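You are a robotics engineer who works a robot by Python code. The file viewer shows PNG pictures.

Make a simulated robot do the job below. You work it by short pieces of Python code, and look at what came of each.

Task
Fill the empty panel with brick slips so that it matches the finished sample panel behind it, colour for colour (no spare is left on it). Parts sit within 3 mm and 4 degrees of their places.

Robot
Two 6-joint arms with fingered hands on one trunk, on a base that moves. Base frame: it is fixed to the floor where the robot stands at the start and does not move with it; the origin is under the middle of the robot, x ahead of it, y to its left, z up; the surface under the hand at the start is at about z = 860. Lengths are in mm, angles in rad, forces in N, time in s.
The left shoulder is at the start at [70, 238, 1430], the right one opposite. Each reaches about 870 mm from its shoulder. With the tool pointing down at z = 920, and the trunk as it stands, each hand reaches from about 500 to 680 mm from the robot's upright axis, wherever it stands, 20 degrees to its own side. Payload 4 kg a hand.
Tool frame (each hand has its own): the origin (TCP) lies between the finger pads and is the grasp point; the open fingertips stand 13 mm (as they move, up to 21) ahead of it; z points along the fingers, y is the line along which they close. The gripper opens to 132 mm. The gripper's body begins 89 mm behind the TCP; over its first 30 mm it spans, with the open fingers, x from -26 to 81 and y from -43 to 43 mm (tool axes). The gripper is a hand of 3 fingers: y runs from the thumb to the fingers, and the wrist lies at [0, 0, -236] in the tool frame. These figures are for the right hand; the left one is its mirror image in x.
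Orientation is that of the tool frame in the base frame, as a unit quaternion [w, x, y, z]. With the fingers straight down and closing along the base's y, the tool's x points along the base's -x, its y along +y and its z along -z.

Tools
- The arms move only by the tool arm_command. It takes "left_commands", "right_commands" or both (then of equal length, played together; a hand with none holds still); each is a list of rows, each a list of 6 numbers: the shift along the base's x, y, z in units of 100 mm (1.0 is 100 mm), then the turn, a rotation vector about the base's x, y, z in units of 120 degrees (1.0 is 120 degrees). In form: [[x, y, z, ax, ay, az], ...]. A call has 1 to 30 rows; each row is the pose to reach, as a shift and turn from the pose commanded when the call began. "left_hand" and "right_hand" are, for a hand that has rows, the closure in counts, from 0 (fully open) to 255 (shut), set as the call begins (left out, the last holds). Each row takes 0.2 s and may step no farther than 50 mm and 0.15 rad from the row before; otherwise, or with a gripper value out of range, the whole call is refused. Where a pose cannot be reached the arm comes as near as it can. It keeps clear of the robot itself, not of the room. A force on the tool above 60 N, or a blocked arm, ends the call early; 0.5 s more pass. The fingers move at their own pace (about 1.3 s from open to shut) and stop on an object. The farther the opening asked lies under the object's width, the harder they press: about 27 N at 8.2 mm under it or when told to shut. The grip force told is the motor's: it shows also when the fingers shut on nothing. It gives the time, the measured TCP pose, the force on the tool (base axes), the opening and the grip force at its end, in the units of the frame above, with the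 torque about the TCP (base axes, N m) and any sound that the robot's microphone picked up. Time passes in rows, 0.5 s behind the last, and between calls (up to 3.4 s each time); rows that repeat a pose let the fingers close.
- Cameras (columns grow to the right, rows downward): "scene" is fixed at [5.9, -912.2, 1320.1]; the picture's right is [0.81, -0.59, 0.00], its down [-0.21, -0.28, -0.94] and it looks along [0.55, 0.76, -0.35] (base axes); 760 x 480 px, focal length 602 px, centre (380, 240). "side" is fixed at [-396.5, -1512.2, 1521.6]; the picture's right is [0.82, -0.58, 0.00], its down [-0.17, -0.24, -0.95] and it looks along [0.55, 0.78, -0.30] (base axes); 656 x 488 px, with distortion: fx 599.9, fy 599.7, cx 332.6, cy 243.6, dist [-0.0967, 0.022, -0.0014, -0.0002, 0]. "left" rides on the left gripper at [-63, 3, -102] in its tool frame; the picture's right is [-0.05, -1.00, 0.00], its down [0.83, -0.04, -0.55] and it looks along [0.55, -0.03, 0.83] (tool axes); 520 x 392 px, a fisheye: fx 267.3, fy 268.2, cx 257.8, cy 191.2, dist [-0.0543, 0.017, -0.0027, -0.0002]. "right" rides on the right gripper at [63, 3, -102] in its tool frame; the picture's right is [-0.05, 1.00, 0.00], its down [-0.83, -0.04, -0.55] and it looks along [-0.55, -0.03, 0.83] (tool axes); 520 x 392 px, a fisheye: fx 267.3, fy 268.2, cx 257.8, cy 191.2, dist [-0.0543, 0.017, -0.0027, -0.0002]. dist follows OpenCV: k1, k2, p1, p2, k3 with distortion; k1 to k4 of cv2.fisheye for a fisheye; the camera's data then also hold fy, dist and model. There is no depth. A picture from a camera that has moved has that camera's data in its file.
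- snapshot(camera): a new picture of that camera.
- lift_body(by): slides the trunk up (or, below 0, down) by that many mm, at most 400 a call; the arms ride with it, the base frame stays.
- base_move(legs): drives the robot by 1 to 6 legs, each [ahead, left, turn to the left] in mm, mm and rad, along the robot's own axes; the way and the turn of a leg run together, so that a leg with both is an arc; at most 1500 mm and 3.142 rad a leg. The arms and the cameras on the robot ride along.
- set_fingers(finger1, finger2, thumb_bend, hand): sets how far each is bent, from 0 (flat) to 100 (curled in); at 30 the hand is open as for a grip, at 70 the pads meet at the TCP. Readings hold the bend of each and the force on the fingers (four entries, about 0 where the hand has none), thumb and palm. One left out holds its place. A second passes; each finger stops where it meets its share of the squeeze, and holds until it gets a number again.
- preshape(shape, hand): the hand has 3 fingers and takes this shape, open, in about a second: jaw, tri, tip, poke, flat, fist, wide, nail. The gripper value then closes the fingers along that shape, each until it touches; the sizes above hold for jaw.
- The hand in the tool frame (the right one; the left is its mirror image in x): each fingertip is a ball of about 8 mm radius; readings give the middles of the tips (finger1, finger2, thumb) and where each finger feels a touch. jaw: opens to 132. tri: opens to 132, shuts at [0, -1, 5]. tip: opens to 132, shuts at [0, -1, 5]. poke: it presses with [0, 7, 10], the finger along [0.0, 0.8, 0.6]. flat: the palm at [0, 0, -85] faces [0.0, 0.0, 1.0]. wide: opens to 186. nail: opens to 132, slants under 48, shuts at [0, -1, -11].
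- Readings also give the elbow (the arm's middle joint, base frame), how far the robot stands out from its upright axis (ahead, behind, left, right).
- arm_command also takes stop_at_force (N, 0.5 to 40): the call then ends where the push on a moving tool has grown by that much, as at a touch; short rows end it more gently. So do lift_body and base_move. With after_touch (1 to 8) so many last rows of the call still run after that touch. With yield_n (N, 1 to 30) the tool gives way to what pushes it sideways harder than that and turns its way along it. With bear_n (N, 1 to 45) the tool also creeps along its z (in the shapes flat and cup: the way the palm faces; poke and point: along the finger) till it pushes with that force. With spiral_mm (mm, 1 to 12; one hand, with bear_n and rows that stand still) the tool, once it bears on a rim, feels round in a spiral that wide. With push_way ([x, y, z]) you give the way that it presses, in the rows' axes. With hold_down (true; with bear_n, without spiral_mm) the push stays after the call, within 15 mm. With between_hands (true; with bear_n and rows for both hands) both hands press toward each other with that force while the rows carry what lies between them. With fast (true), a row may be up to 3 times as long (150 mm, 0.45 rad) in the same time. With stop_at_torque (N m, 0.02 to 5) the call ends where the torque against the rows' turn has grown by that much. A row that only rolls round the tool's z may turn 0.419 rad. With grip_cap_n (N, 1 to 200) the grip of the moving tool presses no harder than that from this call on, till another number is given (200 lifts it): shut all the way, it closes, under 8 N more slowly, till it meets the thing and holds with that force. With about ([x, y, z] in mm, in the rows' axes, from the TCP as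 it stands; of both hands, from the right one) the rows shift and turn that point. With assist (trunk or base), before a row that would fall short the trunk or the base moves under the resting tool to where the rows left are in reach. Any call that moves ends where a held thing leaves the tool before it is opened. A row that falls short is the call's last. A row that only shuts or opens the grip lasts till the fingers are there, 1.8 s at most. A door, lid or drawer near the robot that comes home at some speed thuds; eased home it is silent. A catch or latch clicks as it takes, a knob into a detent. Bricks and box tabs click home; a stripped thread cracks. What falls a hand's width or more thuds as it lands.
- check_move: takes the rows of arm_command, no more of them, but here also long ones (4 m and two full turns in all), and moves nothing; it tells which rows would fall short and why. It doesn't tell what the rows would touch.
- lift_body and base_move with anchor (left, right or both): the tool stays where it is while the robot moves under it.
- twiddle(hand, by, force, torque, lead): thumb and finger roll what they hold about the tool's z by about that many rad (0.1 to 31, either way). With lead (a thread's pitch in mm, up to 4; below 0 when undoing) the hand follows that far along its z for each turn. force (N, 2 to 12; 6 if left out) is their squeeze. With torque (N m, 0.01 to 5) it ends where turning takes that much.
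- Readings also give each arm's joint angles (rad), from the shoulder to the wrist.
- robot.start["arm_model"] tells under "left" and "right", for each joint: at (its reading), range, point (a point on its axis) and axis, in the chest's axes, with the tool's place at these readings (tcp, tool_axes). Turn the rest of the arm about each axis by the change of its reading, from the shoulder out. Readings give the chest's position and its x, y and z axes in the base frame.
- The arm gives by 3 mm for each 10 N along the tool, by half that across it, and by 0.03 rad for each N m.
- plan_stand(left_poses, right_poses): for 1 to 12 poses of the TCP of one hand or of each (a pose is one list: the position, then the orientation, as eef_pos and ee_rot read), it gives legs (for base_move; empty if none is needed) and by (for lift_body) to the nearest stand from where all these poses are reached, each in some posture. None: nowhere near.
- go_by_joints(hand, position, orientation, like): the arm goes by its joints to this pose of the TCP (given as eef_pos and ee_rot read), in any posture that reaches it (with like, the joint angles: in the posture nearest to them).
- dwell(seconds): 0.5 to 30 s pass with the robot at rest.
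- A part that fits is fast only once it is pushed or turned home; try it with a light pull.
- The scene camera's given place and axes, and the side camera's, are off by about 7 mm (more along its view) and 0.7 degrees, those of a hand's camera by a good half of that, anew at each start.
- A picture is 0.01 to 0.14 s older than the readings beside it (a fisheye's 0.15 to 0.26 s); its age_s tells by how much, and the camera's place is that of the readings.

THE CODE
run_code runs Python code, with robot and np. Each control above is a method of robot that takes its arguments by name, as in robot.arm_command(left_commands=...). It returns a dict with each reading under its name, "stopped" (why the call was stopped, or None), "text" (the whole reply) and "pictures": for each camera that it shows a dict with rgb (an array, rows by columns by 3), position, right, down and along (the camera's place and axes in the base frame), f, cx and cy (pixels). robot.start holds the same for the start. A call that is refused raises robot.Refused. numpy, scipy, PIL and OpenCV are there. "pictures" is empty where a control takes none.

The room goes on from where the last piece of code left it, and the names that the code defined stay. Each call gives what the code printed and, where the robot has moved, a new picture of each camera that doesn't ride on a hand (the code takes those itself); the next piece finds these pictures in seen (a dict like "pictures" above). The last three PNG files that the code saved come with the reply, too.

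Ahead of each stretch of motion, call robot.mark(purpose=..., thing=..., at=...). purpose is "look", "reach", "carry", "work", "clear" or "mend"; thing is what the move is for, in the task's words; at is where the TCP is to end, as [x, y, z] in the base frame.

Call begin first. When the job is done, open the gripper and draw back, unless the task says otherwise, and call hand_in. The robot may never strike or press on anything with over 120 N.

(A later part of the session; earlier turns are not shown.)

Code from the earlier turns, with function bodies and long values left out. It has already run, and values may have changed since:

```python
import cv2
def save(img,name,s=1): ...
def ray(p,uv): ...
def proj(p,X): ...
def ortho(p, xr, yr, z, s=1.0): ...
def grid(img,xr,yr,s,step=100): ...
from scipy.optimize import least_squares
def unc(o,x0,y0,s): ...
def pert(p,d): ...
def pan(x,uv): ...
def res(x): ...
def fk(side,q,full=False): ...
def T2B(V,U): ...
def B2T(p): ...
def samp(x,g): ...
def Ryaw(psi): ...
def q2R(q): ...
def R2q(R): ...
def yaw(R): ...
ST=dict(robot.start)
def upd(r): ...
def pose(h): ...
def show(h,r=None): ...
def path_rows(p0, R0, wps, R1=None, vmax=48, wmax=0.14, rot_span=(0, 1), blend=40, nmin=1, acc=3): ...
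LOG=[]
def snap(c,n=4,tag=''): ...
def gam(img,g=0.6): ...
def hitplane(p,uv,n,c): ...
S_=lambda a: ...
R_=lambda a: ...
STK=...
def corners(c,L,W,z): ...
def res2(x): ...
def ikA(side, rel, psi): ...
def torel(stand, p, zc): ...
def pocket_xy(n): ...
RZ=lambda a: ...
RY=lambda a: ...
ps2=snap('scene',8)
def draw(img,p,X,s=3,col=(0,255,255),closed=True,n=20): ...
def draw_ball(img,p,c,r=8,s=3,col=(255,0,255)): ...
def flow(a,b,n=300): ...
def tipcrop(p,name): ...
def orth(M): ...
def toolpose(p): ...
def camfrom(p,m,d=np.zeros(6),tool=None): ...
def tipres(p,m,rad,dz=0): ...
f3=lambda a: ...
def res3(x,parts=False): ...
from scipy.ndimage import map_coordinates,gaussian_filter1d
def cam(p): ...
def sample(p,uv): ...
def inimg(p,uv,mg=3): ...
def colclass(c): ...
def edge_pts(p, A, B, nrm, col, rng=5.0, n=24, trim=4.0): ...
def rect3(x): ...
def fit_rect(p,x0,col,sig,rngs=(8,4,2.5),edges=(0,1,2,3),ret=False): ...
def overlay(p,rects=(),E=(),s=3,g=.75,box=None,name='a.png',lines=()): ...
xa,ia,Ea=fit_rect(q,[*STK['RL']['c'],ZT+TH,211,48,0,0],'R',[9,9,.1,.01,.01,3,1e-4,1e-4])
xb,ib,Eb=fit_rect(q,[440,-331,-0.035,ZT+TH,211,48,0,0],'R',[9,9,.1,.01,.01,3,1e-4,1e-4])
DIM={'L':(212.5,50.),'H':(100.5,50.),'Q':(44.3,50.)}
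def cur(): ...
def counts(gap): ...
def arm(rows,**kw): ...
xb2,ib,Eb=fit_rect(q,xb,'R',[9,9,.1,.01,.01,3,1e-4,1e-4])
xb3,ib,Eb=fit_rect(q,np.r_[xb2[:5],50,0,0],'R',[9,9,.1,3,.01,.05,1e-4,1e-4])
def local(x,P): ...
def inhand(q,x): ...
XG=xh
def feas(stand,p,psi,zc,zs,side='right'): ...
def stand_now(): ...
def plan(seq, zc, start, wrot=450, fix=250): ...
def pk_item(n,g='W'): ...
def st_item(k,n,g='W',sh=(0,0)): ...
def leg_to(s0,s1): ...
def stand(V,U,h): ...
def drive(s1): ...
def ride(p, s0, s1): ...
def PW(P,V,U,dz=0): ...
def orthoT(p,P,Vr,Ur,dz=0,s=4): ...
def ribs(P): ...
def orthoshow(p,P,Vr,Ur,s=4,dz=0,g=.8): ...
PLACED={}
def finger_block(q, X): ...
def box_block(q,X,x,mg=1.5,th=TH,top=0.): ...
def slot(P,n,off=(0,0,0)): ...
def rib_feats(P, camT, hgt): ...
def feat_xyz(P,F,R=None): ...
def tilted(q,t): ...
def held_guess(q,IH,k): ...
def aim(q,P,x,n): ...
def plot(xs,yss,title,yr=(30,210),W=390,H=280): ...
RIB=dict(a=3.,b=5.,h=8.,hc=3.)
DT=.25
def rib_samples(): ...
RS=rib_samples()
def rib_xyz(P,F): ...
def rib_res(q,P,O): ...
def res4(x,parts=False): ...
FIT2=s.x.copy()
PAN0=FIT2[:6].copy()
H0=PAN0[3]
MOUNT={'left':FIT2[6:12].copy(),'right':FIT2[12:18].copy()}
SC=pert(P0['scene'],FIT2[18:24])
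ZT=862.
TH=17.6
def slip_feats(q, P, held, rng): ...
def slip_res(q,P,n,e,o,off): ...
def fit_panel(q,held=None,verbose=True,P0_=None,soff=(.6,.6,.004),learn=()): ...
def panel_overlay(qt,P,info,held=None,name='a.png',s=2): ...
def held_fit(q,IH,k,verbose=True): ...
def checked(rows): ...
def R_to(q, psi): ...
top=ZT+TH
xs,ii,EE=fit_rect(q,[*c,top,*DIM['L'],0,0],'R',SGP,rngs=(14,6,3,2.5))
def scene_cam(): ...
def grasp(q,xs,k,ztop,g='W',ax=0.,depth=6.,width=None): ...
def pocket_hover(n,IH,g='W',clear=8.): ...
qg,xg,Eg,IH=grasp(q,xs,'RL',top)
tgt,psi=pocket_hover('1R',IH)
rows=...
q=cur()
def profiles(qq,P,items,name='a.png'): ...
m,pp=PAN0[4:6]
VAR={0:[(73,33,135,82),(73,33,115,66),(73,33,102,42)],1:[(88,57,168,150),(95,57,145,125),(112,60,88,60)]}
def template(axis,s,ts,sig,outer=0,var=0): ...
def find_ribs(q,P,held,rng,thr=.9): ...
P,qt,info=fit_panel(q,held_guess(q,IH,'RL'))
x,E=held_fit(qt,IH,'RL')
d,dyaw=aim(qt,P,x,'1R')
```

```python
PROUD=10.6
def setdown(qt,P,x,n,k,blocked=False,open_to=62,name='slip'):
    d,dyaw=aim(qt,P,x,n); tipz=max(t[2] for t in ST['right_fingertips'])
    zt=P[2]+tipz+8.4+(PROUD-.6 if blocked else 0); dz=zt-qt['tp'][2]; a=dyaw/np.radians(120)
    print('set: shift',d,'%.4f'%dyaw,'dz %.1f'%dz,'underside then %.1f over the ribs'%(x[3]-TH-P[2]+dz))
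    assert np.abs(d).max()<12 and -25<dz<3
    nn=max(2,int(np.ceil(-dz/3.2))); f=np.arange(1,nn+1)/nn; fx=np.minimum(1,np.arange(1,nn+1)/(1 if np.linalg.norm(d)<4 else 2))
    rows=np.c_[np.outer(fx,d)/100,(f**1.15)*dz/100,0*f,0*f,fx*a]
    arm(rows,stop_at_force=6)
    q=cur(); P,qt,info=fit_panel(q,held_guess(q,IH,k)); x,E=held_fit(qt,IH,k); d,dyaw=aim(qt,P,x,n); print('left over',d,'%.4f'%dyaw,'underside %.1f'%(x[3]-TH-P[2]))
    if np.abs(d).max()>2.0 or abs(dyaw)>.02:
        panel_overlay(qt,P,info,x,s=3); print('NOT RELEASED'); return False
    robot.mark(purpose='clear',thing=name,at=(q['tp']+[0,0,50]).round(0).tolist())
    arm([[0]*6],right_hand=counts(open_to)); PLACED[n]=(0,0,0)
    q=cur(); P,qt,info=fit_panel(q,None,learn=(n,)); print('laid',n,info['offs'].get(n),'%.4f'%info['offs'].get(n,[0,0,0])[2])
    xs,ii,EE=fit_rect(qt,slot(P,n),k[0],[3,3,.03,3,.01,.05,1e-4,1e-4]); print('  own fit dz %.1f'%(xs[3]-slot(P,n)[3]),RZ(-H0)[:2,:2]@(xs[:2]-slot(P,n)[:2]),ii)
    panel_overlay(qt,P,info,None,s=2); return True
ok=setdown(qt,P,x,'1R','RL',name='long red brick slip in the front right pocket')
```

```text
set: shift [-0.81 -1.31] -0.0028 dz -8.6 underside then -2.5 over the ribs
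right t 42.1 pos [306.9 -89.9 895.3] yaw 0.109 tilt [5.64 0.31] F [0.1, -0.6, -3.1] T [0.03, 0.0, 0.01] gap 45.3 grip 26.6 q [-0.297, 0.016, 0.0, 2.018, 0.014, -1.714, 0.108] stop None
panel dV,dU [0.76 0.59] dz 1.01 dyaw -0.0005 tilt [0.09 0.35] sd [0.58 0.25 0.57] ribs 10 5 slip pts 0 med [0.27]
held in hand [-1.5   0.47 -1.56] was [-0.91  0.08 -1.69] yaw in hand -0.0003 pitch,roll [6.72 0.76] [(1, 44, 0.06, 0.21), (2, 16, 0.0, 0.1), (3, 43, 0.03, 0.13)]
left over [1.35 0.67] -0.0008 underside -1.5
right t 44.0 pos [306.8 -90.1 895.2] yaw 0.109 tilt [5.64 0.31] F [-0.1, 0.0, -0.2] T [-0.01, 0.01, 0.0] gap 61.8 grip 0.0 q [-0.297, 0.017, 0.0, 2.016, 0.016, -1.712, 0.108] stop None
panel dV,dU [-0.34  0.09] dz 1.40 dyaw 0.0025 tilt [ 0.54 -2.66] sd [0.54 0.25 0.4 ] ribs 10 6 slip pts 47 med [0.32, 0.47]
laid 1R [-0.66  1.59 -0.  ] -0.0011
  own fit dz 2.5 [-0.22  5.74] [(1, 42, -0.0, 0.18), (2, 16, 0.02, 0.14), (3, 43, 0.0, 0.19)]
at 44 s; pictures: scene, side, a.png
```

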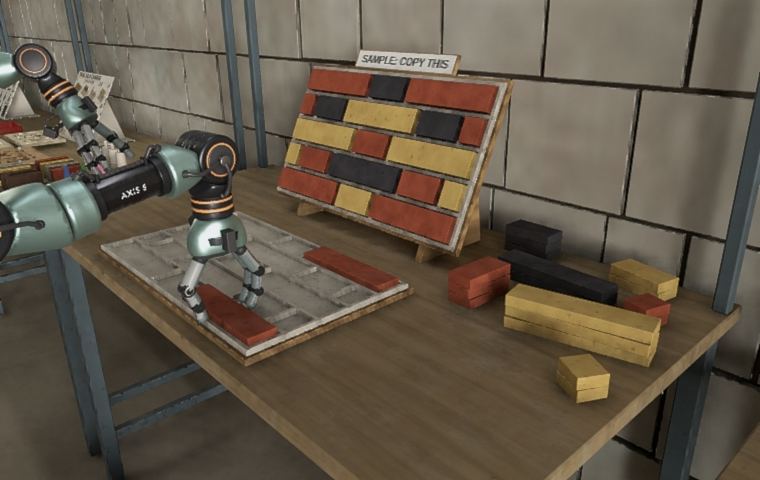

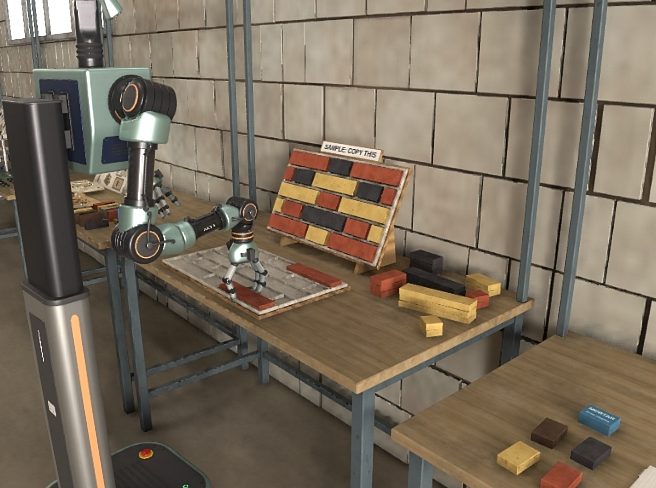

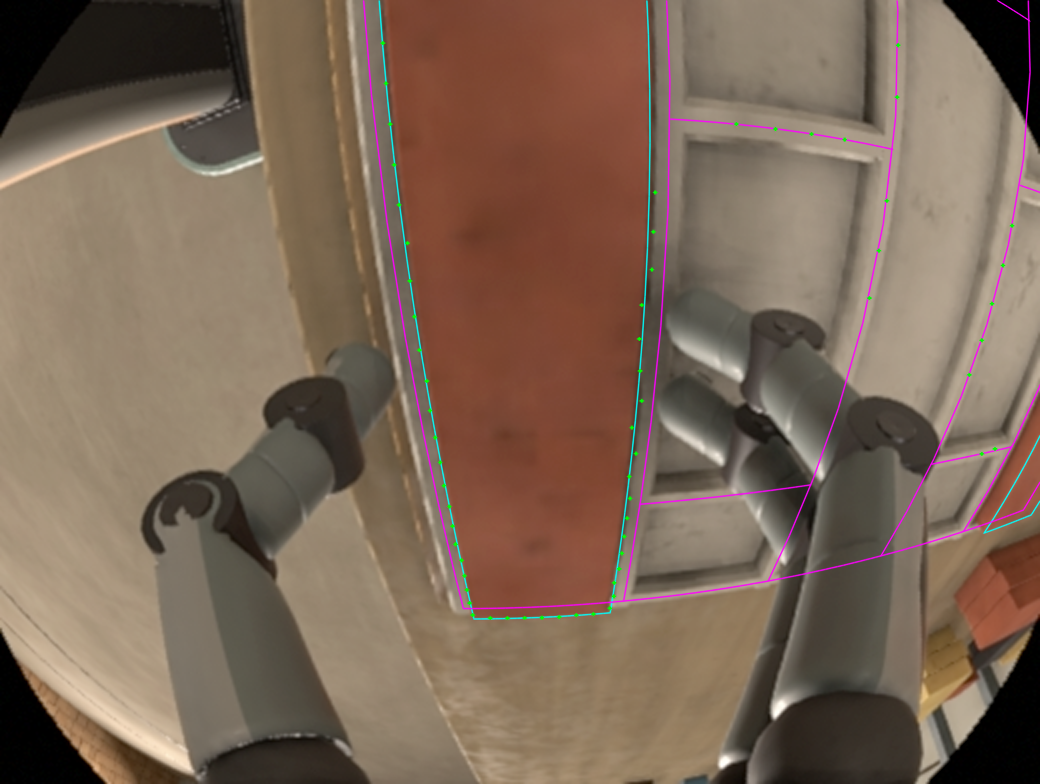

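```python
CH={'R':np.array([1,-1.15,0.]),'Y':np.array([0,1,-1.2])}
def edge_pts(p,A,B,nrm,col,rng=5.,n=24,trim=4.,chroma=True):
    l=np.linalg.norm(B-A); t=np.linspace(trim/l,1-trim/l,n)[:,None]; X=A+t*(B-A)
    u0=proj(p,X); tg=proj(p,X+(B-A)/l*.5)-u0; tg/=np.linalg.norm(tg,axis=1,keepdims=True)
    nn=np.c_[-tg[:,1],tg[:,0]]; nn*=np.sign(((proj(p,X+nrm*.5)-u0)*nn).sum(1))[:,None]
    ss=np.arange(-rng-3,rng+3.01,.25); uv=u0[:,None]+ss[None,:,None]*nn[:,None]
    pr=np.mean([sample(p,uv+k*tg[:,None]) for k in(-1,0,1)],0); ok=inimg(p,uv).all(1)
    G=gaussian_filter1d(pr,2.5,axis=1,order=1)*4
    facing=(p['position']-(A+B)/2)@nrm>0
    if col in CH and chroma and not facing: g=-G@CH[col]
    elif col=='K' and not facing: g=G.mean(2)*1.7
    else: g=np.linalg.norm(G,axis=2)
    out=[]
    for i in range(n):
        if not ok[i]: continue
        gi=g[i].copy(); gi[:12]=0; gi[-12:]=0
        if col: gi[12:]*=colclass(pr[i,:-12])[col]
        j=int(np.argmax(gi))
        if gi[j]<2.5 or g[i,j-1]>g[i,j] or g[i,j+1]>g[i,j]: continue
        d=(g[i,j-1]-g[i,j+1])/(2*(g[i,j-1]-2*g[i,j]+g[i,j+1])-1e-9)
        out.append((t[i,0],*(u0[i]+(ss[j]+d*.25)*nn[i]),*nn[i],gi[j]))
    return np.array(out).reshape(-1,6)
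print([(p['id'],p['cam'],p['tp'].round(0).tolist()) for p in LOG[24:] if 'tp' in p])
FW=[5,5,.05,.01,.01,3,1e-4,1e-4]
for i,x0 in [(9,xa),(9,xb),(14,xb2),(15,xb3),(18,xg*0+XG),(19,XG)]:
    x0=np.array(x0); x0[3]=879; x0[4]=212.5; x_,ii,_=fit_rect(cam(LOG[i]),x0,'R',FW); print(i,'H %.0f'%(cam(LOG[i])['position'][2]-879),x_[:6],ii)
for p in LOG[24:]:
    if p['cam']=='right' and abs(p['tp'][1]+349)<5:
        x_,ii,_=fit_rect(cam(p),[499,-348,-.09,879,212.5,50,0,0],'R',FW); print(p['id'],'H %.0f'%(cam(p)['position'][2]-879),x_[:6],ii)
q=cur()
for n,qq in [('1R',q),('5R',cam([p for p in LOG if p['cam']=='right' and abs(p['tp'][1]+63.2)<.5][-1]))]:
    sv=dict(PLACED); P,qt,info=fit_panel(qq,None,learn=(n,)); print(n,info['offs'][n])
    x_,ii,_=fit_rect(qt,slot(P,n),'R',FW); print('  W',x_[5],RZ(-H0)[:2,:2]@(x_[:2]-slot(P,n)[:2]),ii)
s0=dict(SC); s0['rgb']=ps2['rgb']; s0.pop('f32',None); rects=[];EE=[]
for k,x0 in [('R',np.r_[xa[:3],879.6,212,50,0,0]),('R',np.r_[xb[:3],879.6,212,50,0,0]),('Y',np.r_[STK['YL']['c'],914.8,212,50,0,0]),('R',np.r_[STK['RH']['c'],914.8,100,50,0,0]),('Y',np.r_[STK['YH']['c'],897.2,100,50,0,0]),('Y',np.r_[STK['YQ']['c'],897.2,44,50,0,0]),('R',np.r_[STK['RQ']['c'],897.2,44,50,0,0])]:
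    x_,ii,E=fit_rect(s0,x0,k,[5,5,.05,.01,5,5,1e-4,1e-4],rngs=(2.5,2,1.5)); print(k,x_[:6],ii); rects.append(rect3(x_)); EE+=E
overlay(s0,rects,EE,s=4,box=(320,200,700,420))
```

```text
[(24, 'right', [555.0, -63.0, 894.0]), (25, 'right', [555.0, -63.0, 895.0]), (26, 'right', [555.0, -63.0, 895.0]), (27, 'right', [501.0, -349.0, 922.0]), (29, 'right', [498.0, -349.0, 876.0]), (30, 'right', [311.0, -89.0, 903.0]), (31, 'right', [307.0, -90.0, 895.0]), (32, 'right', [307.0, -90.0, 895.0])]
9 H 206 [ 497.61 -349.63   -0.09  879.    212.5    50.48] [(1, 47, -0.01, 0.11), (2, 16, 0.03, 0.2), (3, 48, -0.02, 0.09)]
9 H 206 [ 439.33 -330.93   -0.04  879.    212.5    50.03] [(1, 45, -0.01, 0.07), (2, 16, 0.03, 0.12), (3, 48, -0.0, 0.05)]
14 H 134 [ 441.61 -329.26   -0.04  879.    212.5    50.05] [(1, 45, -0.01, 0.1), (2, 16, 0.01, 0.07), (3, 46, -0.01, 0.08)]
15 H 110 [ 440.67 -328.37   -0.04  879.    212.5    49.8 ] [(1, 38, -0.03, 0.14), (2, 16, 0.0, 0.12), (3, 44, 0.0, 0.06)]
18 H 95 [ 421.72 -325.02   -0.06  879.    212.5    49.23] [(1, 43, 0.01, 0.09), (2, 16, 0.01, 0.07), (3, 43, 0.01, 0.06)]
19 H 94 [ 423.06 -325.41   -0.06  879.    212.5    49.31] [(1, 43, 0.02, 0.08), (2, 16, 0.04, 0.09), (3, 44, 0.01, 0.1)]
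27 H 142 [ 500.15 -346.21   -0.09  879.    212.5    49.6 ] [(1, 44, -0.0, 0.07), (2, 16, 0.01, 0.05), (3, 45, -0.01, 0.08)]
29 H 96 [ 497.64 -348.15   -0.09  879.    212.5    49.81] [(1, 44, -0.01, 0.1), (2, 16, -0.01, 0.06), (3, 43, 0.02, 0.08)]
panel dV,dU [-0.12 -0.06] dz 0.77 dyaw 0.0012 tilt [ 0.35 -0.81] sd [0.52 0.25 0.28] ribs 10 5 slip pts 51 med [0.25, 0.1]
1R [-0.85  0.12 -0.01]
  W 50.03046270781195 [-0.84  0.14] [(1, 44, 0.04, 0.09), (2, 16, -0.0, 0.11), (3, 45, 0.01, 0.09)]
panel dV,dU [-1.23  0.73] dz 1.50 dyaw -0.0003 tilt [ 0.07 -0.05] sd [0.46 0.22 0.25] ribs 12 11 slip pts 51 med [0.13, 0.11]
5R [-0.15  1.14 -0.  ]
  W 50.00401624147462 [-0.15  1.15] [(1, 44, 0.02, 0.12), (2, 16, -0.01, 0.09), (3, 44, -0.01, 0.1)]
R [ 499.5  -348.24   -0.09  879.6   210.57   49.53] [(0, 16, 0.0, 0.06), (1, 50, -0.0, 0.04), (2, 15, 0.0, 0.03), (3, 48, -0.01, 0.04)]
R [ 441.73 -329.29   -0.05  879.6   211.22   49.64] [(0, 16, -0.01, 0.07), (1, 50, -0.02, 0.15), (2, 16, -0.04, 0.07), (3, 49, 0.0, 0.13)]
Y [ 708.64 -446.92    0.32  914.8   212.56   52.44] [(0, 11, -0.01, 0.07), (1, 40, -0.02, 0.17), (2, 13, 0.01, 0.12), (3, 49, -0.01, 0.08)]
R [ 695.65 -257.21    1.63  914.8    99.89   48.01] [(0, 14, 0.03, 0.08), (1, 15, -0.04, 0.07), (2, 16, 0.04, 0.19), (3, 23, 0.04, 0.08)]
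Y [ 933.63 -412.7    -0.15  897.2    98.49   51.35] [(0, 17, 0.02, 0.15), (1, 32, -0.0, 0.08), (2, 13, 0.0, 0.1), (3, 29, -0.0, 0.06)]
Y [ 602.77 -531.79    1.14  897.2    42.87   49.87] [(0, 15, 0.01, 0.04), (1, 14, 0.0, 0.2), (2, 16, -0.02, 0.71), (3, 14, -0.02, 0.06)]
R [ 830.63 -481.05   -0.2   897.2    42.11   50.45] [(0, 16, -0.05, 0.1), (1, 14, 0.0, 0.03), (2, 14, 0.02, 0.03), (3, 12, -0.0, 0.04)]
at 44 s; pictures: a.png
```

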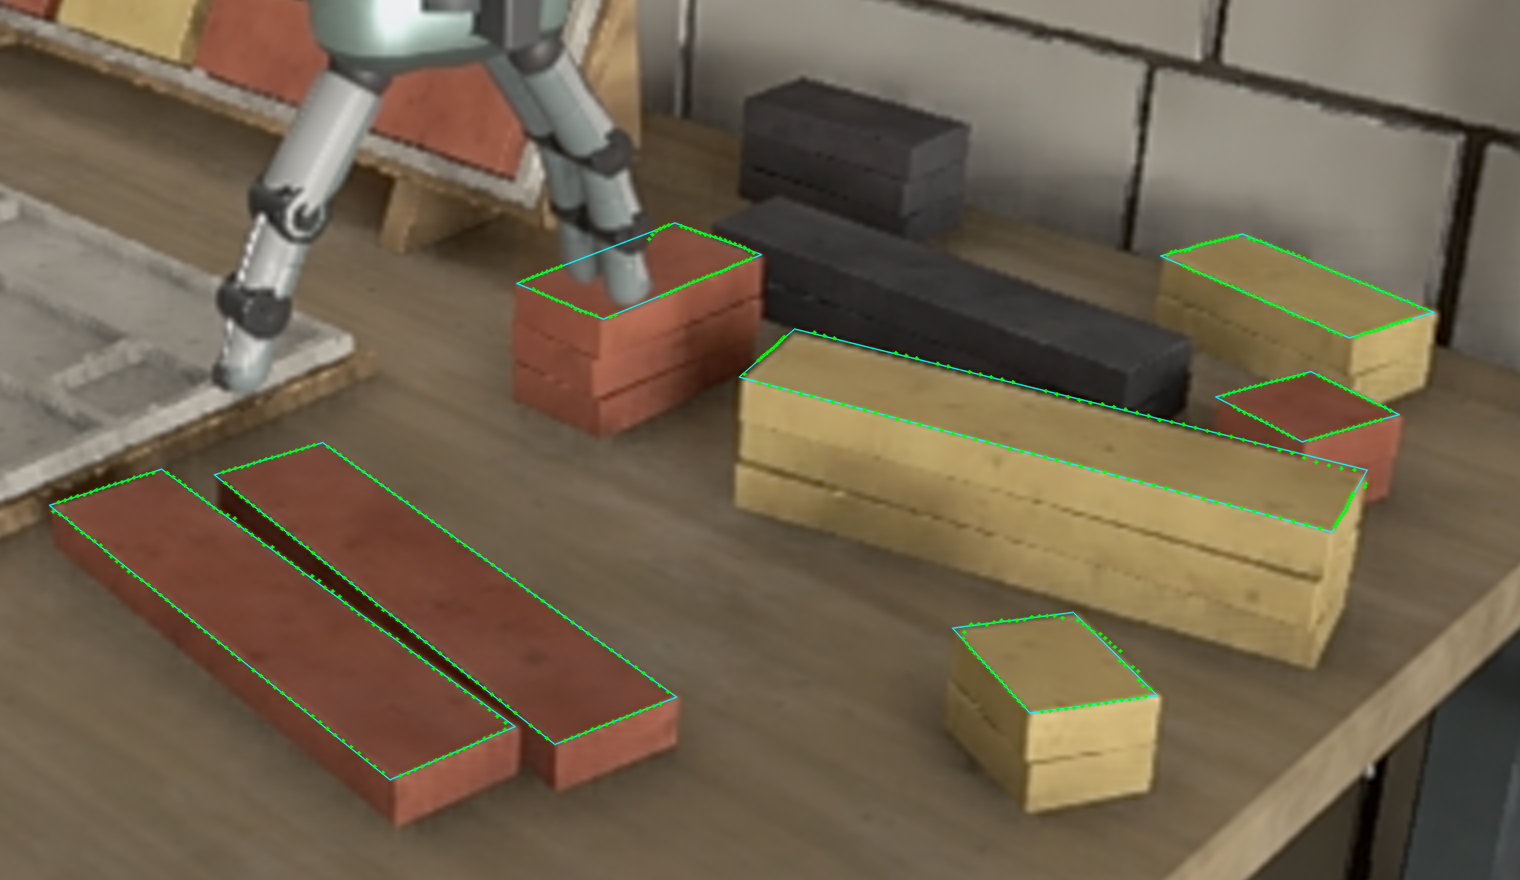

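```python
DIM={'L':(211.5,50.),'H':(99.,50.),'Q':(42.7,50.)}; PROUD=9.8
PLACED['5R']=(-.15,.65,0); PLACED['1R']=(-.85,-.3,-.005)
# sample: rib corners in the scene picture and the left hand's picture
def samp(x,g,dn=0):
    g=np.array(g,float); u=g[:,0]*PAN0[4]; v=(g[:,1]+2.5)*PAN0[5]
    return np.array([np.r_[T2B(x[0]+vv*np.sin(x[3])-dn*np.cos(x[3]),x[1]+uu),x[2]+vv*np.cos(x[3])+dn*np.sin(x[3])] for uu,vv in zip(u,v)])
gs=[(2.5,-2.5),(-2.5,-2.5),(-2.5,2.5),(2.5,2.5)]; us=np.array([(80,668),(870,948),(1103,197),(243,122)])/4.5+[259.5,39.5]
gl=[(2.5,-2.5),(-2.5,-2.5),(2.5,-1.5),(2.5,-.5),(2.5,.5),(2.5,1.5)]; ul=np.array([(944,256),(433,459),(976,356),(997,457),(1009,545),(1012,627)])/2-.25
c8=camfrom(LOG[8],MOUNT['left'],FIT2[55+18:61+18])
s=least_squares(lambda x:np.r_[(proj(SC,samp(x,gs))-us).ravel(),(proj(c8,samp(x,gl))-ul).ravel()/2],[280,0,910,.4],loss='soft_l1'); SAMP=s.x; print('sample',SAMP,s.fun.round(1))
# wall: a joint crossing seen by scene and by the right hand at the start
def tri(pa,ua,pb,ub):
    A=[];b=[]
    for p,u in[(pa,ua),(pb,ub)]:
        d=ray(p,u)[0]; M=np.eye(3)-np.outer(d,d); A.append(M); b.append(M@p['position'])
    return np.linalg.lstsq(np.vstack(A),np.hstack(b),rcond=None)[0]
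c3=cam(LOG[3])
for ua,ub in [(S_((1113,72)),R_((598,1160))),(S_((1478,150)),R_((403,1187))),(S_((1188,68)),R_((563,1170)))]:
    X=tri(SC,ua,c3,ub); print('wall',B2T(X),X[2])
X=tri(SC,(722,313),c3,R_((258,1048))); print('post foot',B2T(X),X[2])
for k in STK: print(k,B2T(STK[k]['c']),STK[k]['c'][2]-H0)
```

```text
sample [273.33  -1.68 912.58   0.43] [ 0.5  1.3 -2.9 -1.5 -2.1 -0.2  0.9  0.  -0.8  0.7  0.7  0.6 -0.4  0.2 -0.2 -0.6 -0.4  0.  -0.5 -0.4]
wall [ 533.55 -444.88] 953.8616623620109
wall [ 538.39 -590.9 ] 954.9404849920162
wall [ 538.93 -472.42] 958.286970716602
post foot [ 461.79 -688.73] 864.8423675132896
RL [  37.37 -444.58] -0.20056762577482717
YL [ 230.75 -567.64] 0.2136694786926881
KL [ 356.05 -447.55] -0.03325093010232284
RH [ 239.21 -377.49] 1.514208256532232
KH [ 471.1 -327.1] -0.0296329889773633
YH [ 461.44 -557.4 ] -0.25744158485490687
RQ [ 350.99 -613.91] -0.3186330046077387
YQ [ 118.91 -640.04] 1.0305171271080285
at 44 s; pictures: none, as the robot has not moved
```

```python
print(ST['robot x, y, heading'])
STK['RL']['n']=0
def toT(X): X=np.atleast_2d(X); return np.c_[(X[:,:2]-PAN0[:2])@RZ(H0)[:2,:2],X[:,2]]
def boxdist(X,c,R,h): d=abs((X-c)@R)-h; return np.linalg.norm(np.maximum(d,0),axis=1)+np.minimum(d.max(1),0)
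def obstacles(XT,skip=None):
    a=SAMP[3]; up=np.array([np.sin(a),0,np.cos(a)]); nr=np.array([-np.cos(a),0,np.sin(a)]); R=np.c_[nr,[0,1,0],up]; o=np.array([SAMP[0],SAMP[1],SAMP[2]])
    D={'sample':boxdist(XT,o+up*156-nr*5,R,np.array([16,297,172])),'sign':boxdist(XT,o+up*355-nr*12,R,np.array([10,120,30])),'wall':533-XT[:,0],'post':np.hypot(XT[:,0]-475,XT[:,1]+682)-25,'table':np.where(XT[:,0]>-230,XT[:,2]-ZT,999)}
    edge=(XT[:,0]-458)*.93+(XT[:,2]-860)*.36
    D['support']=np.maximum(np.maximum(abs(abs(XT[:,1])-203)-10,edge),np.maximum(270-XT[:,0],(XT-o)@nr))
    D['panel']=boxdist(XT,np.array([0,0,875.]),np.eye(3),np.array([170,297,15]))
    for k,d in STK.items():
        if d['n']>0 and k!=skip:
            L,W=DIM[d['k']]; D[k]=boxdist(XT,np.r_[B2T(d['c']),ZT+TH*d['n']/2],RZ(d['c'][2]-H0),np.array([W/2+2,L/2+2,TH*d['n']/2]))
    return D
def spheres(S,p,psi,gap,held):
    R=Ryaw(psi); y=gap/2+8; L=[(0,0,-112,48),(0,0,-165,38),(65,3,-104,30),(45,0,-135,18),(0,0,-236,50)]
    for x,sg in[(12,1),(-12,1),(0,-1)]:
        k=(y-31)/44; L+=[(x,sg*y,5,8),(x,sg*(y+9-9*k),-18,11),(x,sg*(y+19-26*k),-50,14)]
    if held:
        l,w=held; L+=[(a,b,10,9) for a in np.linspace(-l/2+6,l/2-6,max(2,int(l/25))) for b in(-w/2+6,w/2-6)]
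    L=np.array(L,float); X=p+L[:,:3]@R.T; r=L[:,3]
    q=ikA('right',torel(S,p,ST['chest position'][2]),psi-S[2])[0]
    if not np.isfinite(q).all(): return None
    J=fk('right',q,True)[2]@RZ(S[2]).T+[S[0],S[1],ST['chest position'][2]]
    f=np.linspace(0,1,9)[:-1]; X=np.r_[X,J[2]+f[:,None]*(J[4]-J[2])]; r=np.r_[r,[72,60,52,48,44,42,42,45]]
    return X,r,q
def qok(q,m=0):
    return q[0]>-.7 and q[1]>-.125-.12*max(0,q[0]-.2) and q[1]<1.15 and .5<q[3]<2.36 and abs(q[4])<2.5 and -1.985<q[5]<-.3 and abs(q[6])<2.9
def clearance(states,gap,held,skip=None):
    best=(999,'')
    for S,p,psi in states:
        o=spheres(S,p,psi,gap,held)
        if o is None or not qok(o[2]): return (-999,'reach %s %s'%(p.round(0),None if o is None else o[2]))
        for k,d in obstacles(toT(o[0]),skip).items():
            m=(d-o[1]).min()
            if m<best[0]: best=(round(float(m),1),k)
    return best
def arc_states(S0,S1,p,psi,n=8):
    lg=np.array(leg_to(S0,S1)); out=[]
    for f in np.linspace(0,1,n):
        th=lg[2]*f; M=np.array([[np.sin(th),np.cos(th)-1],[1-np.cos(th),np.sin(th)]])/th if abs(th)>1e-5 else np.eye(2)
        S=np.r_[S0[:2]+RZ(S0[2])[:2,:2]@M@(lg[:2]*f),S0[2]+th]; out.append((S,ride(p,S0,S),psi+th))
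    return out
def line_states(S,pts,psi0,psi1,n=7):
    P_=np.vstack([np.linspace(a,b,n) for a,b in zip(pts[:-1],pts[1:])]); return [(S,p,s_) for p,s_ in zip(P_,np.linspace(psi0,psi1,len(P_)))]
def feas(stand,p,psi,zc,zs,side='right'):
    stand=np.atleast_2d(stand); ok=np.ones(len(stand),bool)
    for z in zs:
        rel=torel(stand,[p[0],p[1],z],zc); q=ikA(side,rel,psi-stand[:,2])
        with np.errstate(invalid='ignore'):
            ok&=(q[:,0]>-.5)&(q[:,1]>-.06-.12*np.maximum(0,q[:,0]-.2))&(q[:,1]<.97)&(q[:,3]>.72)&(q[:,3]<2.24)&(abs(q[:,4])<2.3)&(q[:,5]>-1.94)&(q[:,5]<-.4)&(abs(q[:,6])<2.75)&(rel[:,0]>280)
    return ok
Vs=np.arange(-740,-199,20.);Us=np.arange(-340,400,20.);Hs=np.arange(0,1.01,0.1)
G=np.array([(v,u,h) for v in Vs for u in Us for h in Hs])
def base_ok(g):
    v,u,h=g.T; col=v-48*np.cos(h)+75*np.sin(h)<-232
    d=np.c_[-160-v,-640-u]; loc=np.c_[d[:,0]*np.cos(h)+d[:,1]*np.sin(h),-d[:,0]*np.sin(h)+d[:,1]*np.cos(h)]
    d2=np.c_[100-v,-640-u]; loc2=np.c_[d2[:,0]*np.cos(h)+d2[:,1]*np.sin(h),-d2[:,0]*np.sin(h)+d2[:,1]*np.cos(h)]
    dist=lambda l:np.linalg.norm(np.maximum(abs(l)-[185,185],0),axis=1)-70
    reach_u=np.where(v>-480,u-(185*(abs(np.cos(h))+abs(np.sin(h)))+70)+640,99)
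    return col&(dist(loc)>45)&(reach_u>15)
G=G[base_ok(G)]; GS=np.c_[np.array([T2B(v,u) for v,u,h in G]),G[:,2]+H0]
def pk_item(n,g='W'): return (n,pocket_xy(n),H0+(np.pi/2 if g=='L' else 0),(892,940))
def st_psi(k,g): return (STK[k]['c'][2]+(np.pi/2 if g=='L' else 0)-.5+np.pi/2)%np.pi-np.pi/2+.5
def st_item(k,n,g='W'):
    c=STK[k]['c']; ps=st_psi(k,g); xy=c[:2]-(22*Ryaw(ps)[:2,0] if k=='KH' else 0)
    it=(k,xy,ps,(ZT+TH*n-1,max(940,ZT+TH*n+35)))
    if k=='KH':
        m=feas(GS,it[1],ps,1430,it[3]); cl=np.full(len(G),-1.)
        for i in np.where(m)[0]: cl[i]=clearance([(GS[i],np.r_[xy,z],ps) for z in(ZT+TH*n+5,it[3][1])],62,None,'KH')[0]
        it+=(cl>=min(cl.max()-3,20),); print('KH best clearance',cl.max(),G[cl.argmax()])
    return it
order=[('YL',3,'3R','W'),('YL',2,'3L','W'),('YL',1,'4C','W'),('KL',2,'2C','W'),('YQ',2,'2LL','L'),('YQ',1,'2RR','L'),('RQ',2,'4RR','L'),('RQ',1,'4LL','L'),('RH',3,'2L','W'),('RH',2,'2R','W'),('RH',1,'3C','W'),('YH',2,'1C','W'),('KH',3,'4R','W'),('KH',2,'5C','W'),('KH',1,'4L','W')]
seq=[]
for k,n,pn,g in order: seq+=[st_item(k,n,g),pk_item(pn,g)]
o=plan(seq,1430,stand_now()); print(o[1])
for it,s_ in zip(seq,o[0]): print('  ',it[0],B2T(s_).round(0),round(s_[2]-H0,2),torel(s_,[*it[1],0],0)[0,:2].round(0),round(it[2],2))
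```

```text
[-63.3, 76.2, 0.208]
KH best clearance -1.0 [-740. -340.    0.]
KH best clearance -1.0 [-740. -340.    0.]
KH best clearance -1.0 [-740. -340.    0.]
none for KH
Traceback (most recent call last):
  File "code45", line 77, in <module>
    o=plan(seq,1430,stand_now()); print(o[1])
                                        ~^^^
TypeError: 'NoneType' object is not subscriptable
at 44 s; pictures: none, as the robot has not moved
```

```python
zc0=ST['chest position'][2]
G2=np.array([(v,u,h) for v in np.arange(-330,-195,10.) for u in np.arange(-380,-150,10.) for h in np.arange(0,1.01,.05)]); G2=G2[base_ok(G2)]; GS2=np.c_[np.array([T2B(v,u) for v,u,h in G2]),G2[:,2]+H0]
ps=st_psi('KH','W')
for zc in[1430,1400,1370]:
    ST['chest position']=[0,0,zc]
    for sh in[15,28]:
        xy=STK['KH']['c'][:2]-sh*Ryaw(ps)[:2,0]
        for n in[3,1]:
            zs=(ZT+TH*n-1,ZT+TH*n+25); m=feas(GS2,xy,ps,zc,zs); res_=[]
            for i in np.where(m)[0][::3]: res_.append((clearance([(GS2[i],np.r_[xy,z],ps) for z in(zs[0]+8,zs[1])],62,None,'KH'),G2[i].round(2).tolist()))
            res_.sort(key=lambda a:-a[0][0]); print(zc,sh,n,m.sum(),res_[:2])
ST['chest position']=[0,0,zc0]
```

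```text
1430 15 3 466 [((-5.3, 'wall'), [-310.0, -290.0, 0.95]), ((-5.3, 'wall'), [-310.0, -270.0, 0.95])]
1430 15 1 220 [((-5.3, 'wall'), [-290.0, -290.0, 0.95]), ((-5.3, 'wall'), [-290.0, -280.0, 1.0])]
1430 28 3 464 [((-4.9, 'wall'), [-310.0, -290.0, 0.95]), ((-4.9, 'wall'), [-310.0, -260.0, 0.95])]
1430 28 1 217 [((-4.9, 'wall'), [-290.0, -290.0, 0.95]), ((-4.9, 'wall'), [-290.0, -280.0, 1.0])]
1400 15 3 675 [((-5.3, 'wall'), [-320.0, -290.0, 0.95]), ((-5.3, 'wall'), [-320.0, -270.0, 0.9])]
1400 15 1 416 [((-5.3, 'wall'), [-310.0, -290.0, 1.0]), ((-5.3, 'wall'), [-300.0, -280.0, 0.9])]
1400 28 3 667 [((-4.9, 'wall'), [-320.0, -290.0, 0.9]), ((-4.9, 'wall'), [-320.0, -270.0, 0.9])]
1400 28 1 420 [((-4.9, 'wall'), [-300.0, -290.0, 0.9]), ((-4.9, 'wall'), [-300.0, -280.0, 0.95])]
1370 15 3 872 [((-5.3, 'wall'), [-330.0, -290.0, 0.9]), ((-5.3, 'wall'), [-330.0, -270.0, 0.9])]
1370 15 1 638 [((-5.3, 'wall'), [-320.0, -290.0, 0.95]), ((-5.3, 'wall'), [-310.0, -290.0, 0.85])]
1370 28 3 874 [((-4.9, 'wall'), [-330.0, -290.0, 0.9]), ((-4.9, 'wall'), [-330.0, -260.0, 0.9])]
1370 28 1 641 [((-4.9, 'wall'), [-320.0, -290.0, 0.95]), ((-4.9, 'wall'), [-310.0, -290.0, 0.9])]
at 44 s; pictures: none, as the robot has not moved
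```

```python
qt0=camfrom(LOG[32],MOUNT['right'],tool=(np.zeros(3),np.eye(3)))
def onx(uv,x): return hitplane(qt0,(np.array(uv,float)+.5)/3-.5,[1,0,0],x).round(1).tolist()
for nm,x,uv in [('gap62 finger PIP centre/outer',21,[(1342,645),(1408,672)]),('gap62 finger DIP',20,[(1180,495),(1235,503)]),('gap62 thumb PIP',10,[(288,752),(213,790)]),('gap62 thumb DIP',9,[(455,600),(398,618)]),
                ('gap45 finger PIP',21,[(1310,635),(1379,660)]),('gap45 thumb PIP',10,[(310,745),(240,785)]),('open finger PIP',21,[(1365,660),(1432,680)]),('open thumb PIP',10,[(285,760),(214,790)])]:
    print(nm,onx(uv,x))
sc=scene_cam(); img=cv2.resize(gam(sc['rgb'],.8),None,fx=4,fy=4,interpolation=cv2.INTER_CUBIC)
q=cur(); X,r,qq=spheres(stand_now(),q['tp'],yaw(q['tR']),62,None)
for c,rr in zip(X,r): draw_ball(img,sc,c,rr,s=4)
save(img[400:1400,0:1300],'a.png')
```

```text
gap62 finger PIP centre/outer [[21.0, 54.4, -49.9], [21.0, 60.7, -55.2]]
gap62 finger DIP [[20.0, 49.6, -17.0], [20.0, 57.2, -19.3]]
gap62 thumb PIP [[10.0, -56.7, -48.0], [10.0, -64.9, -55.0]]
gap62 thumb DIP [[9.0, -45.2, -17.7], [9.0, -52.7, -21.4]]
gap45 finger PIP [[21.0, 51.1, -47.9], [21.0, 57.9, -52.8]]
gap45 thumb PIP [[10.0, -54.1, -46.6], [10.0, -61.2, -53.7]]
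open finger PIP [[21.0, 56.0, -52.5], [21.0, 63.3, -56.9]]
open thumb PIP [[10.0, -56.5, -49.3], [10.0, -64.8, -54.9]]
at 44 s; pictures: a.png
```

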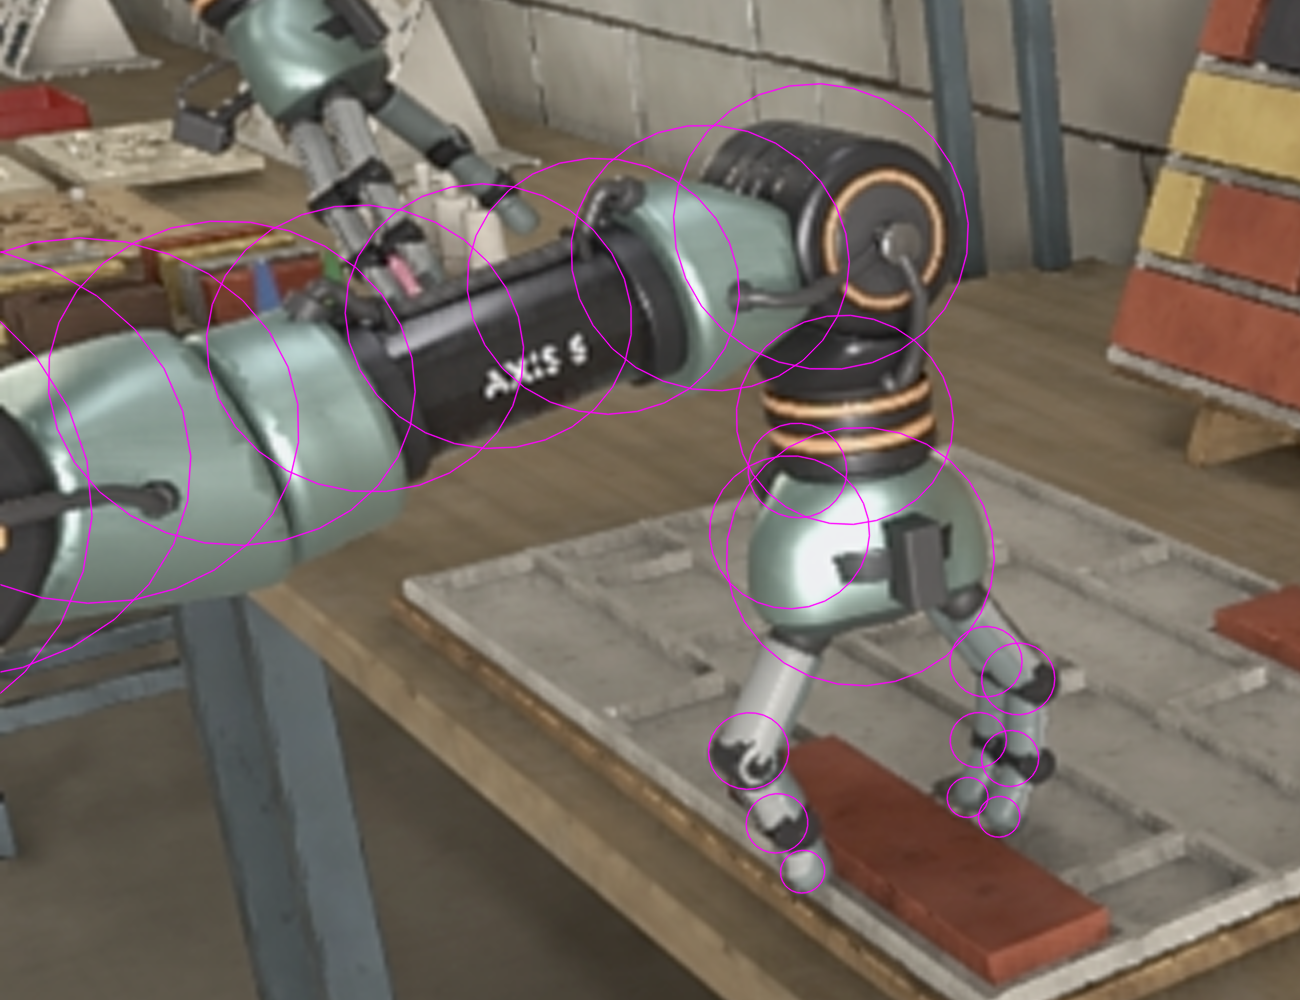

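```python
def spheres(S,p,psi,gap,held):
    R=Ryaw(psi); y=gap/2+8; L=[(0,0,-112,46),(0,0,-165,33),(65,3,-104,27),(45,0,-135,16),(0,0,-236,49)]
    for x,sg in[(12,1),(-12,1),(0,-1)]:
        L+=[(x,sg*y,5,8),(x,sg*(y+12-(gap-45)*.16),-18,10),(x,sg*min(57,53+.2*(gap-45)),-50,11)]
    if held:
        l,w=held; L+=[(a,b,10,9) for a in np.linspace(-l/2+6,l/2-6,max(2,int(l/25))) for b in np.linspace(-w/2+6,w/2-6,max(2,int(w/25)))]
    L=np.array(L,float); X=p+L[:,:3]@R.T; r=L[:,3]
    q=ikA('right',torel(S,p,ST['chest position'][2]),psi-S[2])[0]
    if not np.isfinite(q).all(): return None
    J=fk('right',q,True)[2]@RZ(S[2]).T+[S[0],S[1],ST['chest position'][2]]
    f=np.linspace(0,1,13)[:-1]; X=np.r_[X,J[2]+f[:,None]*(J[4]-J[2])]; r=np.r_[r,np.interp(f,[0,.12,.3,.5,.7,.8,1],[72,58,50,40,36,38,38])]
    return X,r,q
def detail(S,p,psi,gap,held=None,skip=None):
    o=spheres(S,p,psi,gap,held); return {k:round(float((d-o[1]).min())) for k,d in obstacles(toT(o[0]),skip).items() if (d-o[1]).min()<45}
ps=st_psi('KH','L'); xy=STK['KH']['c'][:2]
for n in[3,1]:
    zs=(ZT+TH*n-1,ZT+TH*n+25); m=feas(GS2,xy,ps,1430,zs); res_=[]
    for i in np.where(m)[0]: res_.append((min(detail(GS2[i],np.r_[xy,z],ps,111).get('sample',45) for z in zs),i))
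    res_.sort(key=lambda a:-a[0]); print(n,m.sum(),[(c,G2[i].round(2).tolist()) for c,i in res_[:6]],detail(GS2[res_[0][1]],np.r_[xy,zs[1]],ps,111,None,'KH'))
def st_item(k,n,g='W'):
    c=STK[k]['c']; ps=st_psi(k,g); xy=c[:2]
    it=(k,xy,ps,(ZT+TH*n-1,max(935,ZT+TH*n+30)))
    if k=='KH':
        m=feas(GS,it[1],ps,1430,it[3]); cl=np.full(len(G),-99.)
        for i in np.where(m)[0]: cl[i]=min(detail(GS[i],np.r_[xy,z],ps,111).get('sample',45) for z in it[3])
        it+=(cl>=cl.max()-2,); print('KH best clearance',cl.max(),G[cl.argmax()])
    return it
order=[('YL',3,'3R','W'),('YL',2,'3L','W'),('KH',3,'4R','L'),('KH',2,'4L','L'),('RH',3,'2R','L'),('RH',2,'2L','L'),('YL',1,'4C','W'),('KL',2,'2C','W'),('RH',1,'3C','L'),('KH',1,'5C','L'),('YH',2,'1C','W'),('RQ',2,'4RR','W'),('RQ',1,'4LL','W'),('YQ',2,'2RR','W'),('YQ',1,'2LL','W')]
seq=[]
for k,n,pn,g in order: seq+=[st_item(k,n,g),pk_item(pn,g)]
o=plan(seq,1430,stand_now()); print(o[1]); STANDS=o[0]
for it,s_ in zip(seq,o[0]): print('  ',it[0],B2T(s_).round(0),round(s_[2]-H0,2),torel(s_,[*it[1],0],0)[0,:2].round(0),round(it[2],2))
```

```text
3 457 [(7, [-310.0, -290.0, 1.0]), (7, [-310.0, -280.0, 1.0]), (7, [-310.0, -270.0, 0.95]), (7, [-310.0, -260.0, 0.95]), (7, [-300.0, -290.0, 0.9]), (7, [-300.0, -290.0, 0.95])] {'sample': 7, 'wall': 13, 'support': 39}
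1 219 [(18, [-270.0, -280.0, 1.0]), (17, [-270.0, -280.0, 0.95]), (17, [-270.0, -270.0, 1.0]), (16, [-280.0, -280.0, 1.0]), (16, [-270.0, -290.0, 0.9]), (16, [-270.0, -270.0, 0.95])] {'sample': 18, 'wall': 13, 'table': 30, 'support': 39}
KH best clearance 5.0 [-300.  -280.     0.9]
KH best clearance 9.0 [-300. -280.    1.]
KH best clearance 9.0 [-280.  -280.     0.9]
10299.801822041945
   YL [-500. -300.] 0.7 [ 382. -675.] 0.32
   3R [-500. -300.] 0.7 [ 463. -221.] 0.11
   YL [-500. -320.] 0.7 [ 395. -660.] 0.32
   3L [-480. -240.] 1.0 [ 599. -183.] 0.11
   KH [-300. -280.] 0.9 [ 438. -633.] 1.65
   4R [-300. -280.] 1.0 [ 286. -245.] 1.68
   KH [-300. -280.] 1.0 [ 373. -674.] 1.65
   4L [-420. -220.] 1.0 [ 584. -196.] 1.68
   RH [-520. -280.] 0.9 [ 392. -655.] 0.05
   2R [-520. -280.] 0.9 [ 368. -289.] 1.68
   RH [-520. -280.] 0.9 [ 392. -655.] 0.05
   2L [-540. -240.] 1.0 [ 598. -181.] 1.68
   YL [-480. -320.] 0.7 [ 380. -647.] 0.32
   4C [-480. -280.] 0.8 [ 575. -194.] 0.11
   KL [-380. -280.] 0.8 [ 389. -645.] 0.08
   2C [-520. -220.] 0.9 [ 453. -222.] 0.11
   RH [-500. -280.] 0.9 [ 379. -640.] 0.05
   3C [-500. -280.] 0.9 [ 526. -218.] 1.68
   KH [-280. -220.] 0.9 [ 379. -655.] 1.65
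   5C [-320. -200.] 0.9 [ 429. -224.] 1.68
   YH [-240. -240.] 0.6 [ 396. -658.] -0.15
   1C [-500.   20.] 0.6 [ 294. -228.] 0.11
   RQ [-300. -220.] 0.5 [ 378. -658.] -0.21
   4RR [-320. -200.] 0.5 [ 306. -230.] 0.11
   RQ [-300. -220.] 0.5 [ 378. -658.] -0.21
   4LL [-460. -100.] 0.9 [ 597. -190.] 0.11
   YQ [-540. -260.] 0.5 [ 392. -649.] 1.14
   2RR [-540. -260.] 0.5 [ 419. -222.] 0.11
   YQ [-540. -260.] 0.5 [ 392. -649.] 1.14
   2LL [-580. -100.] 0.9 [ 594. -186.] 0.11
at 44 s; pictures: none, as the robot has not moved
```

```python
def transfer(q,S1,p1,psi1,zc,gap,held=None,skip=None,via=(),via2=(),hand=None,hand2=None,minc=14,dry=False,fs=(1,.8,.6,.4,.2,0),lift=None):
    p0=q['tp']; psi0=yaw(q['tR']); S0=stand_now(); up=np.r_[p0[:2],lift or zc]; top=np.r_[p1[:2],max(zc,p1[2])]
    via=[np.r_[T2B(*v[:2]),v[2] if len(v)>2 else zc] for v in via]; via2=[np.r_[T2B(*v[:2]),v[2] if len(v)>2 else zc] for v in via2]
    down=[p1] if top[2]-p1[2]>2 else []; kw={} if hand is None else dict(right_hand=counts(hand))
    def bl(n,first): return [min(30,.7*(zc-p0[2])) if first and i==0 else (60 if i<n-1 or not down else min(25,.8*(top[2]-p1[2]))) for i in range(n)]
    if S1 is None:
        pts=[up]+via+via2+[top]; c=clearance(line_states(S0,pts,psi0,psi1),gap,held,skip); print('clearance',c)
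        assert c[0]>=minc
        w=pts+down; rows=path_rows(p0,q['tR'],w,np.array([0,0,psi1-psi0]),blend=bl(len(w)-1,True),rot_span=(.15,.92))
        if not dry: arm(checked(rows),**kw)
        return
    a=via[-1] if via else np.r_[p0[:2],zc]; b=ride(via2[0] if via2 else top,S1,S0); pb=psi1-(S1[2]-S0[2]); best=None
    for f in fs:
        pm=a+f*(b-a); sm=psi0+f*(pb-psi0); first=[up]+via+([pm] if f>0 else []); 
        st=(line_states(S0,first,psi0,sm) if len(first)>1 else [])+arc_states(S0,S1,pm,sm)+line_states(S1,[ride(pm,S0,S1)]+via2+[top],sm+S1[2]-S0[2],psi1)
        c=clearance(st,gap,held,skip)
        if best is None or c[0]>best[0][0]: best=(c,f,first,sm)
        if c[0]>=minc: best=(c,f,first,sm); break
    c,f,first,sm=best; print('clearance',c,'share before the drive',f); assert c[0]>=minc
    if dry: return
    rows=path_rows(p0,q['tR'],first,np.array([0,0,sm-psi0]),blend=bl(len(first)-1,True)[:1]+[60]*3,rot_span=(.2,1),nmin=3)
    arm(checked(rows),**kw)
    if held: assert ST['right_grasp_force']>12 and ST['right_finger_gap']>held[1]-9,'grip lost'
    drive(S1); assert ST['stopped'] is None
    q=cur(); w=(via2+[top] if f<1 or via2 else [])+down
    if w:
        rows=path_rows(q['tp'],q['tR'],w,R_to(q,psi1),blend=bl(len(w)-1,False),rot_span=(0,.9),nmin=3)
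        arm(checked(rows),**({} if hand2 is None else dict(right_hand=counts(hand2))))
def look_stack(k,name='a.png'):
    q=cur(); d=STK[k]; top=ZT+TH*d['n']
    xs,ii,EE=fit_rect(q,[*d['c'],top,*DIM[d['k']],0,0],k[0],[6,6,.08,2.,.05,.05,1e-4,1e-4],rngs=(14,6,3,2.5)); print(k,xs[:4],'moved',xs[:3]-d['c'],'dz %.1f'%(xs[3]-top),ii)
    overlay(q,[rect3(xs)],EE,s=2,name=name); return q,xs,top
NAME={'RL':'long red','YL':'long yellow','KL':'long black','RH':'red half','KH':'black half','YH':'yellow half','RQ':'red quarter','YQ':'yellow quarter'}
def where(n): return 'row %s from the front, %s'%(n[0],{'LL':'left end','L':'left','C':'middle','R':'right','RR':'right end'}[n[1:]])
def mark_reach(k): robot.mark(purpose='reach',thing=NAME[k]+' brick slip',at=np.r_[STK[k]['c'][:2],ZT+TH*STK[k]['n']-1].round(0).tolist())
def mark_carry(k,n): robot.mark(purpose='carry',thing=NAME[k]+' brick slip to its pocket, '+where(n),at=np.r_[pocket_xy(n),894].round(0).tolist())
q=cur(); S=stand(-500,-310,.72)
for it in seq[:3]: print(it[0],[ikA('right',torel(S,[*it[1],z],1430),it[2]-S[2])[0] for z in it[3]])
mark_reach('YL')
transfer(q,S,np.r_[STK['YL']['c'][:2],952],st_psi('YL','W'),952,66,skip='YL',hand=66)
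q,xs,top=look_stack('YL')
pl=snap('left',tag='park far'); save(gam(pl['rgb'],.7),'b.png',2)
```

```text
YL [array([ 0.21,  0.91,  0.  ,  0.83,  0.92, -1.32, -0.08]), array([ 0.14,  0.98,  0.  ,  0.96,  1.  , -1.37, -0.01])]
3R [array([ 0.16, -0.04,  0.  ,  1.52, -0.04, -1.68,  0.72]), array([ 0.18, -0.04,  0.  ,  1.65, -0.05, -1.83,  0.72])]
YL [array([ 0.26,  0.87,  0.  ,  0.74,  0.88, -1.28, -0.12]), array([ 0.16,  0.96,  0.  ,  0.92,  0.98, -1.35, -0.03])]
clearance (41.8, 'YQ') share before the drive 1
right t 47.8 pos [ 449.4 -506.   952.7] yaw -0.299 tilt [ 3.98 -2.03] F [0.3, 0.5, 0.4] T [0.03, 0.0, 0.0] gap 65.6 grip 0.1 q [0.087, 1.026, 0.0, 1.018, 1.052, -1.368, 0.033] stop None
drive [-163.15 -314.82    0.62] aim [ -49.29 -272.44    0.83] got [-54.3, -273.2, 0.815] t 50.7 stop None
YL [ 705.   -447.98    0.32  916.09] moved [-0.07  1.4  -0.  ] dz 1.3 [(1, 42, -0.0, 0.13), (2, 16, -0.1, 0.62), (3, 42, -0.01, 0.21)]
at 51 s; pictures: scene, side, a.png, b.png
```

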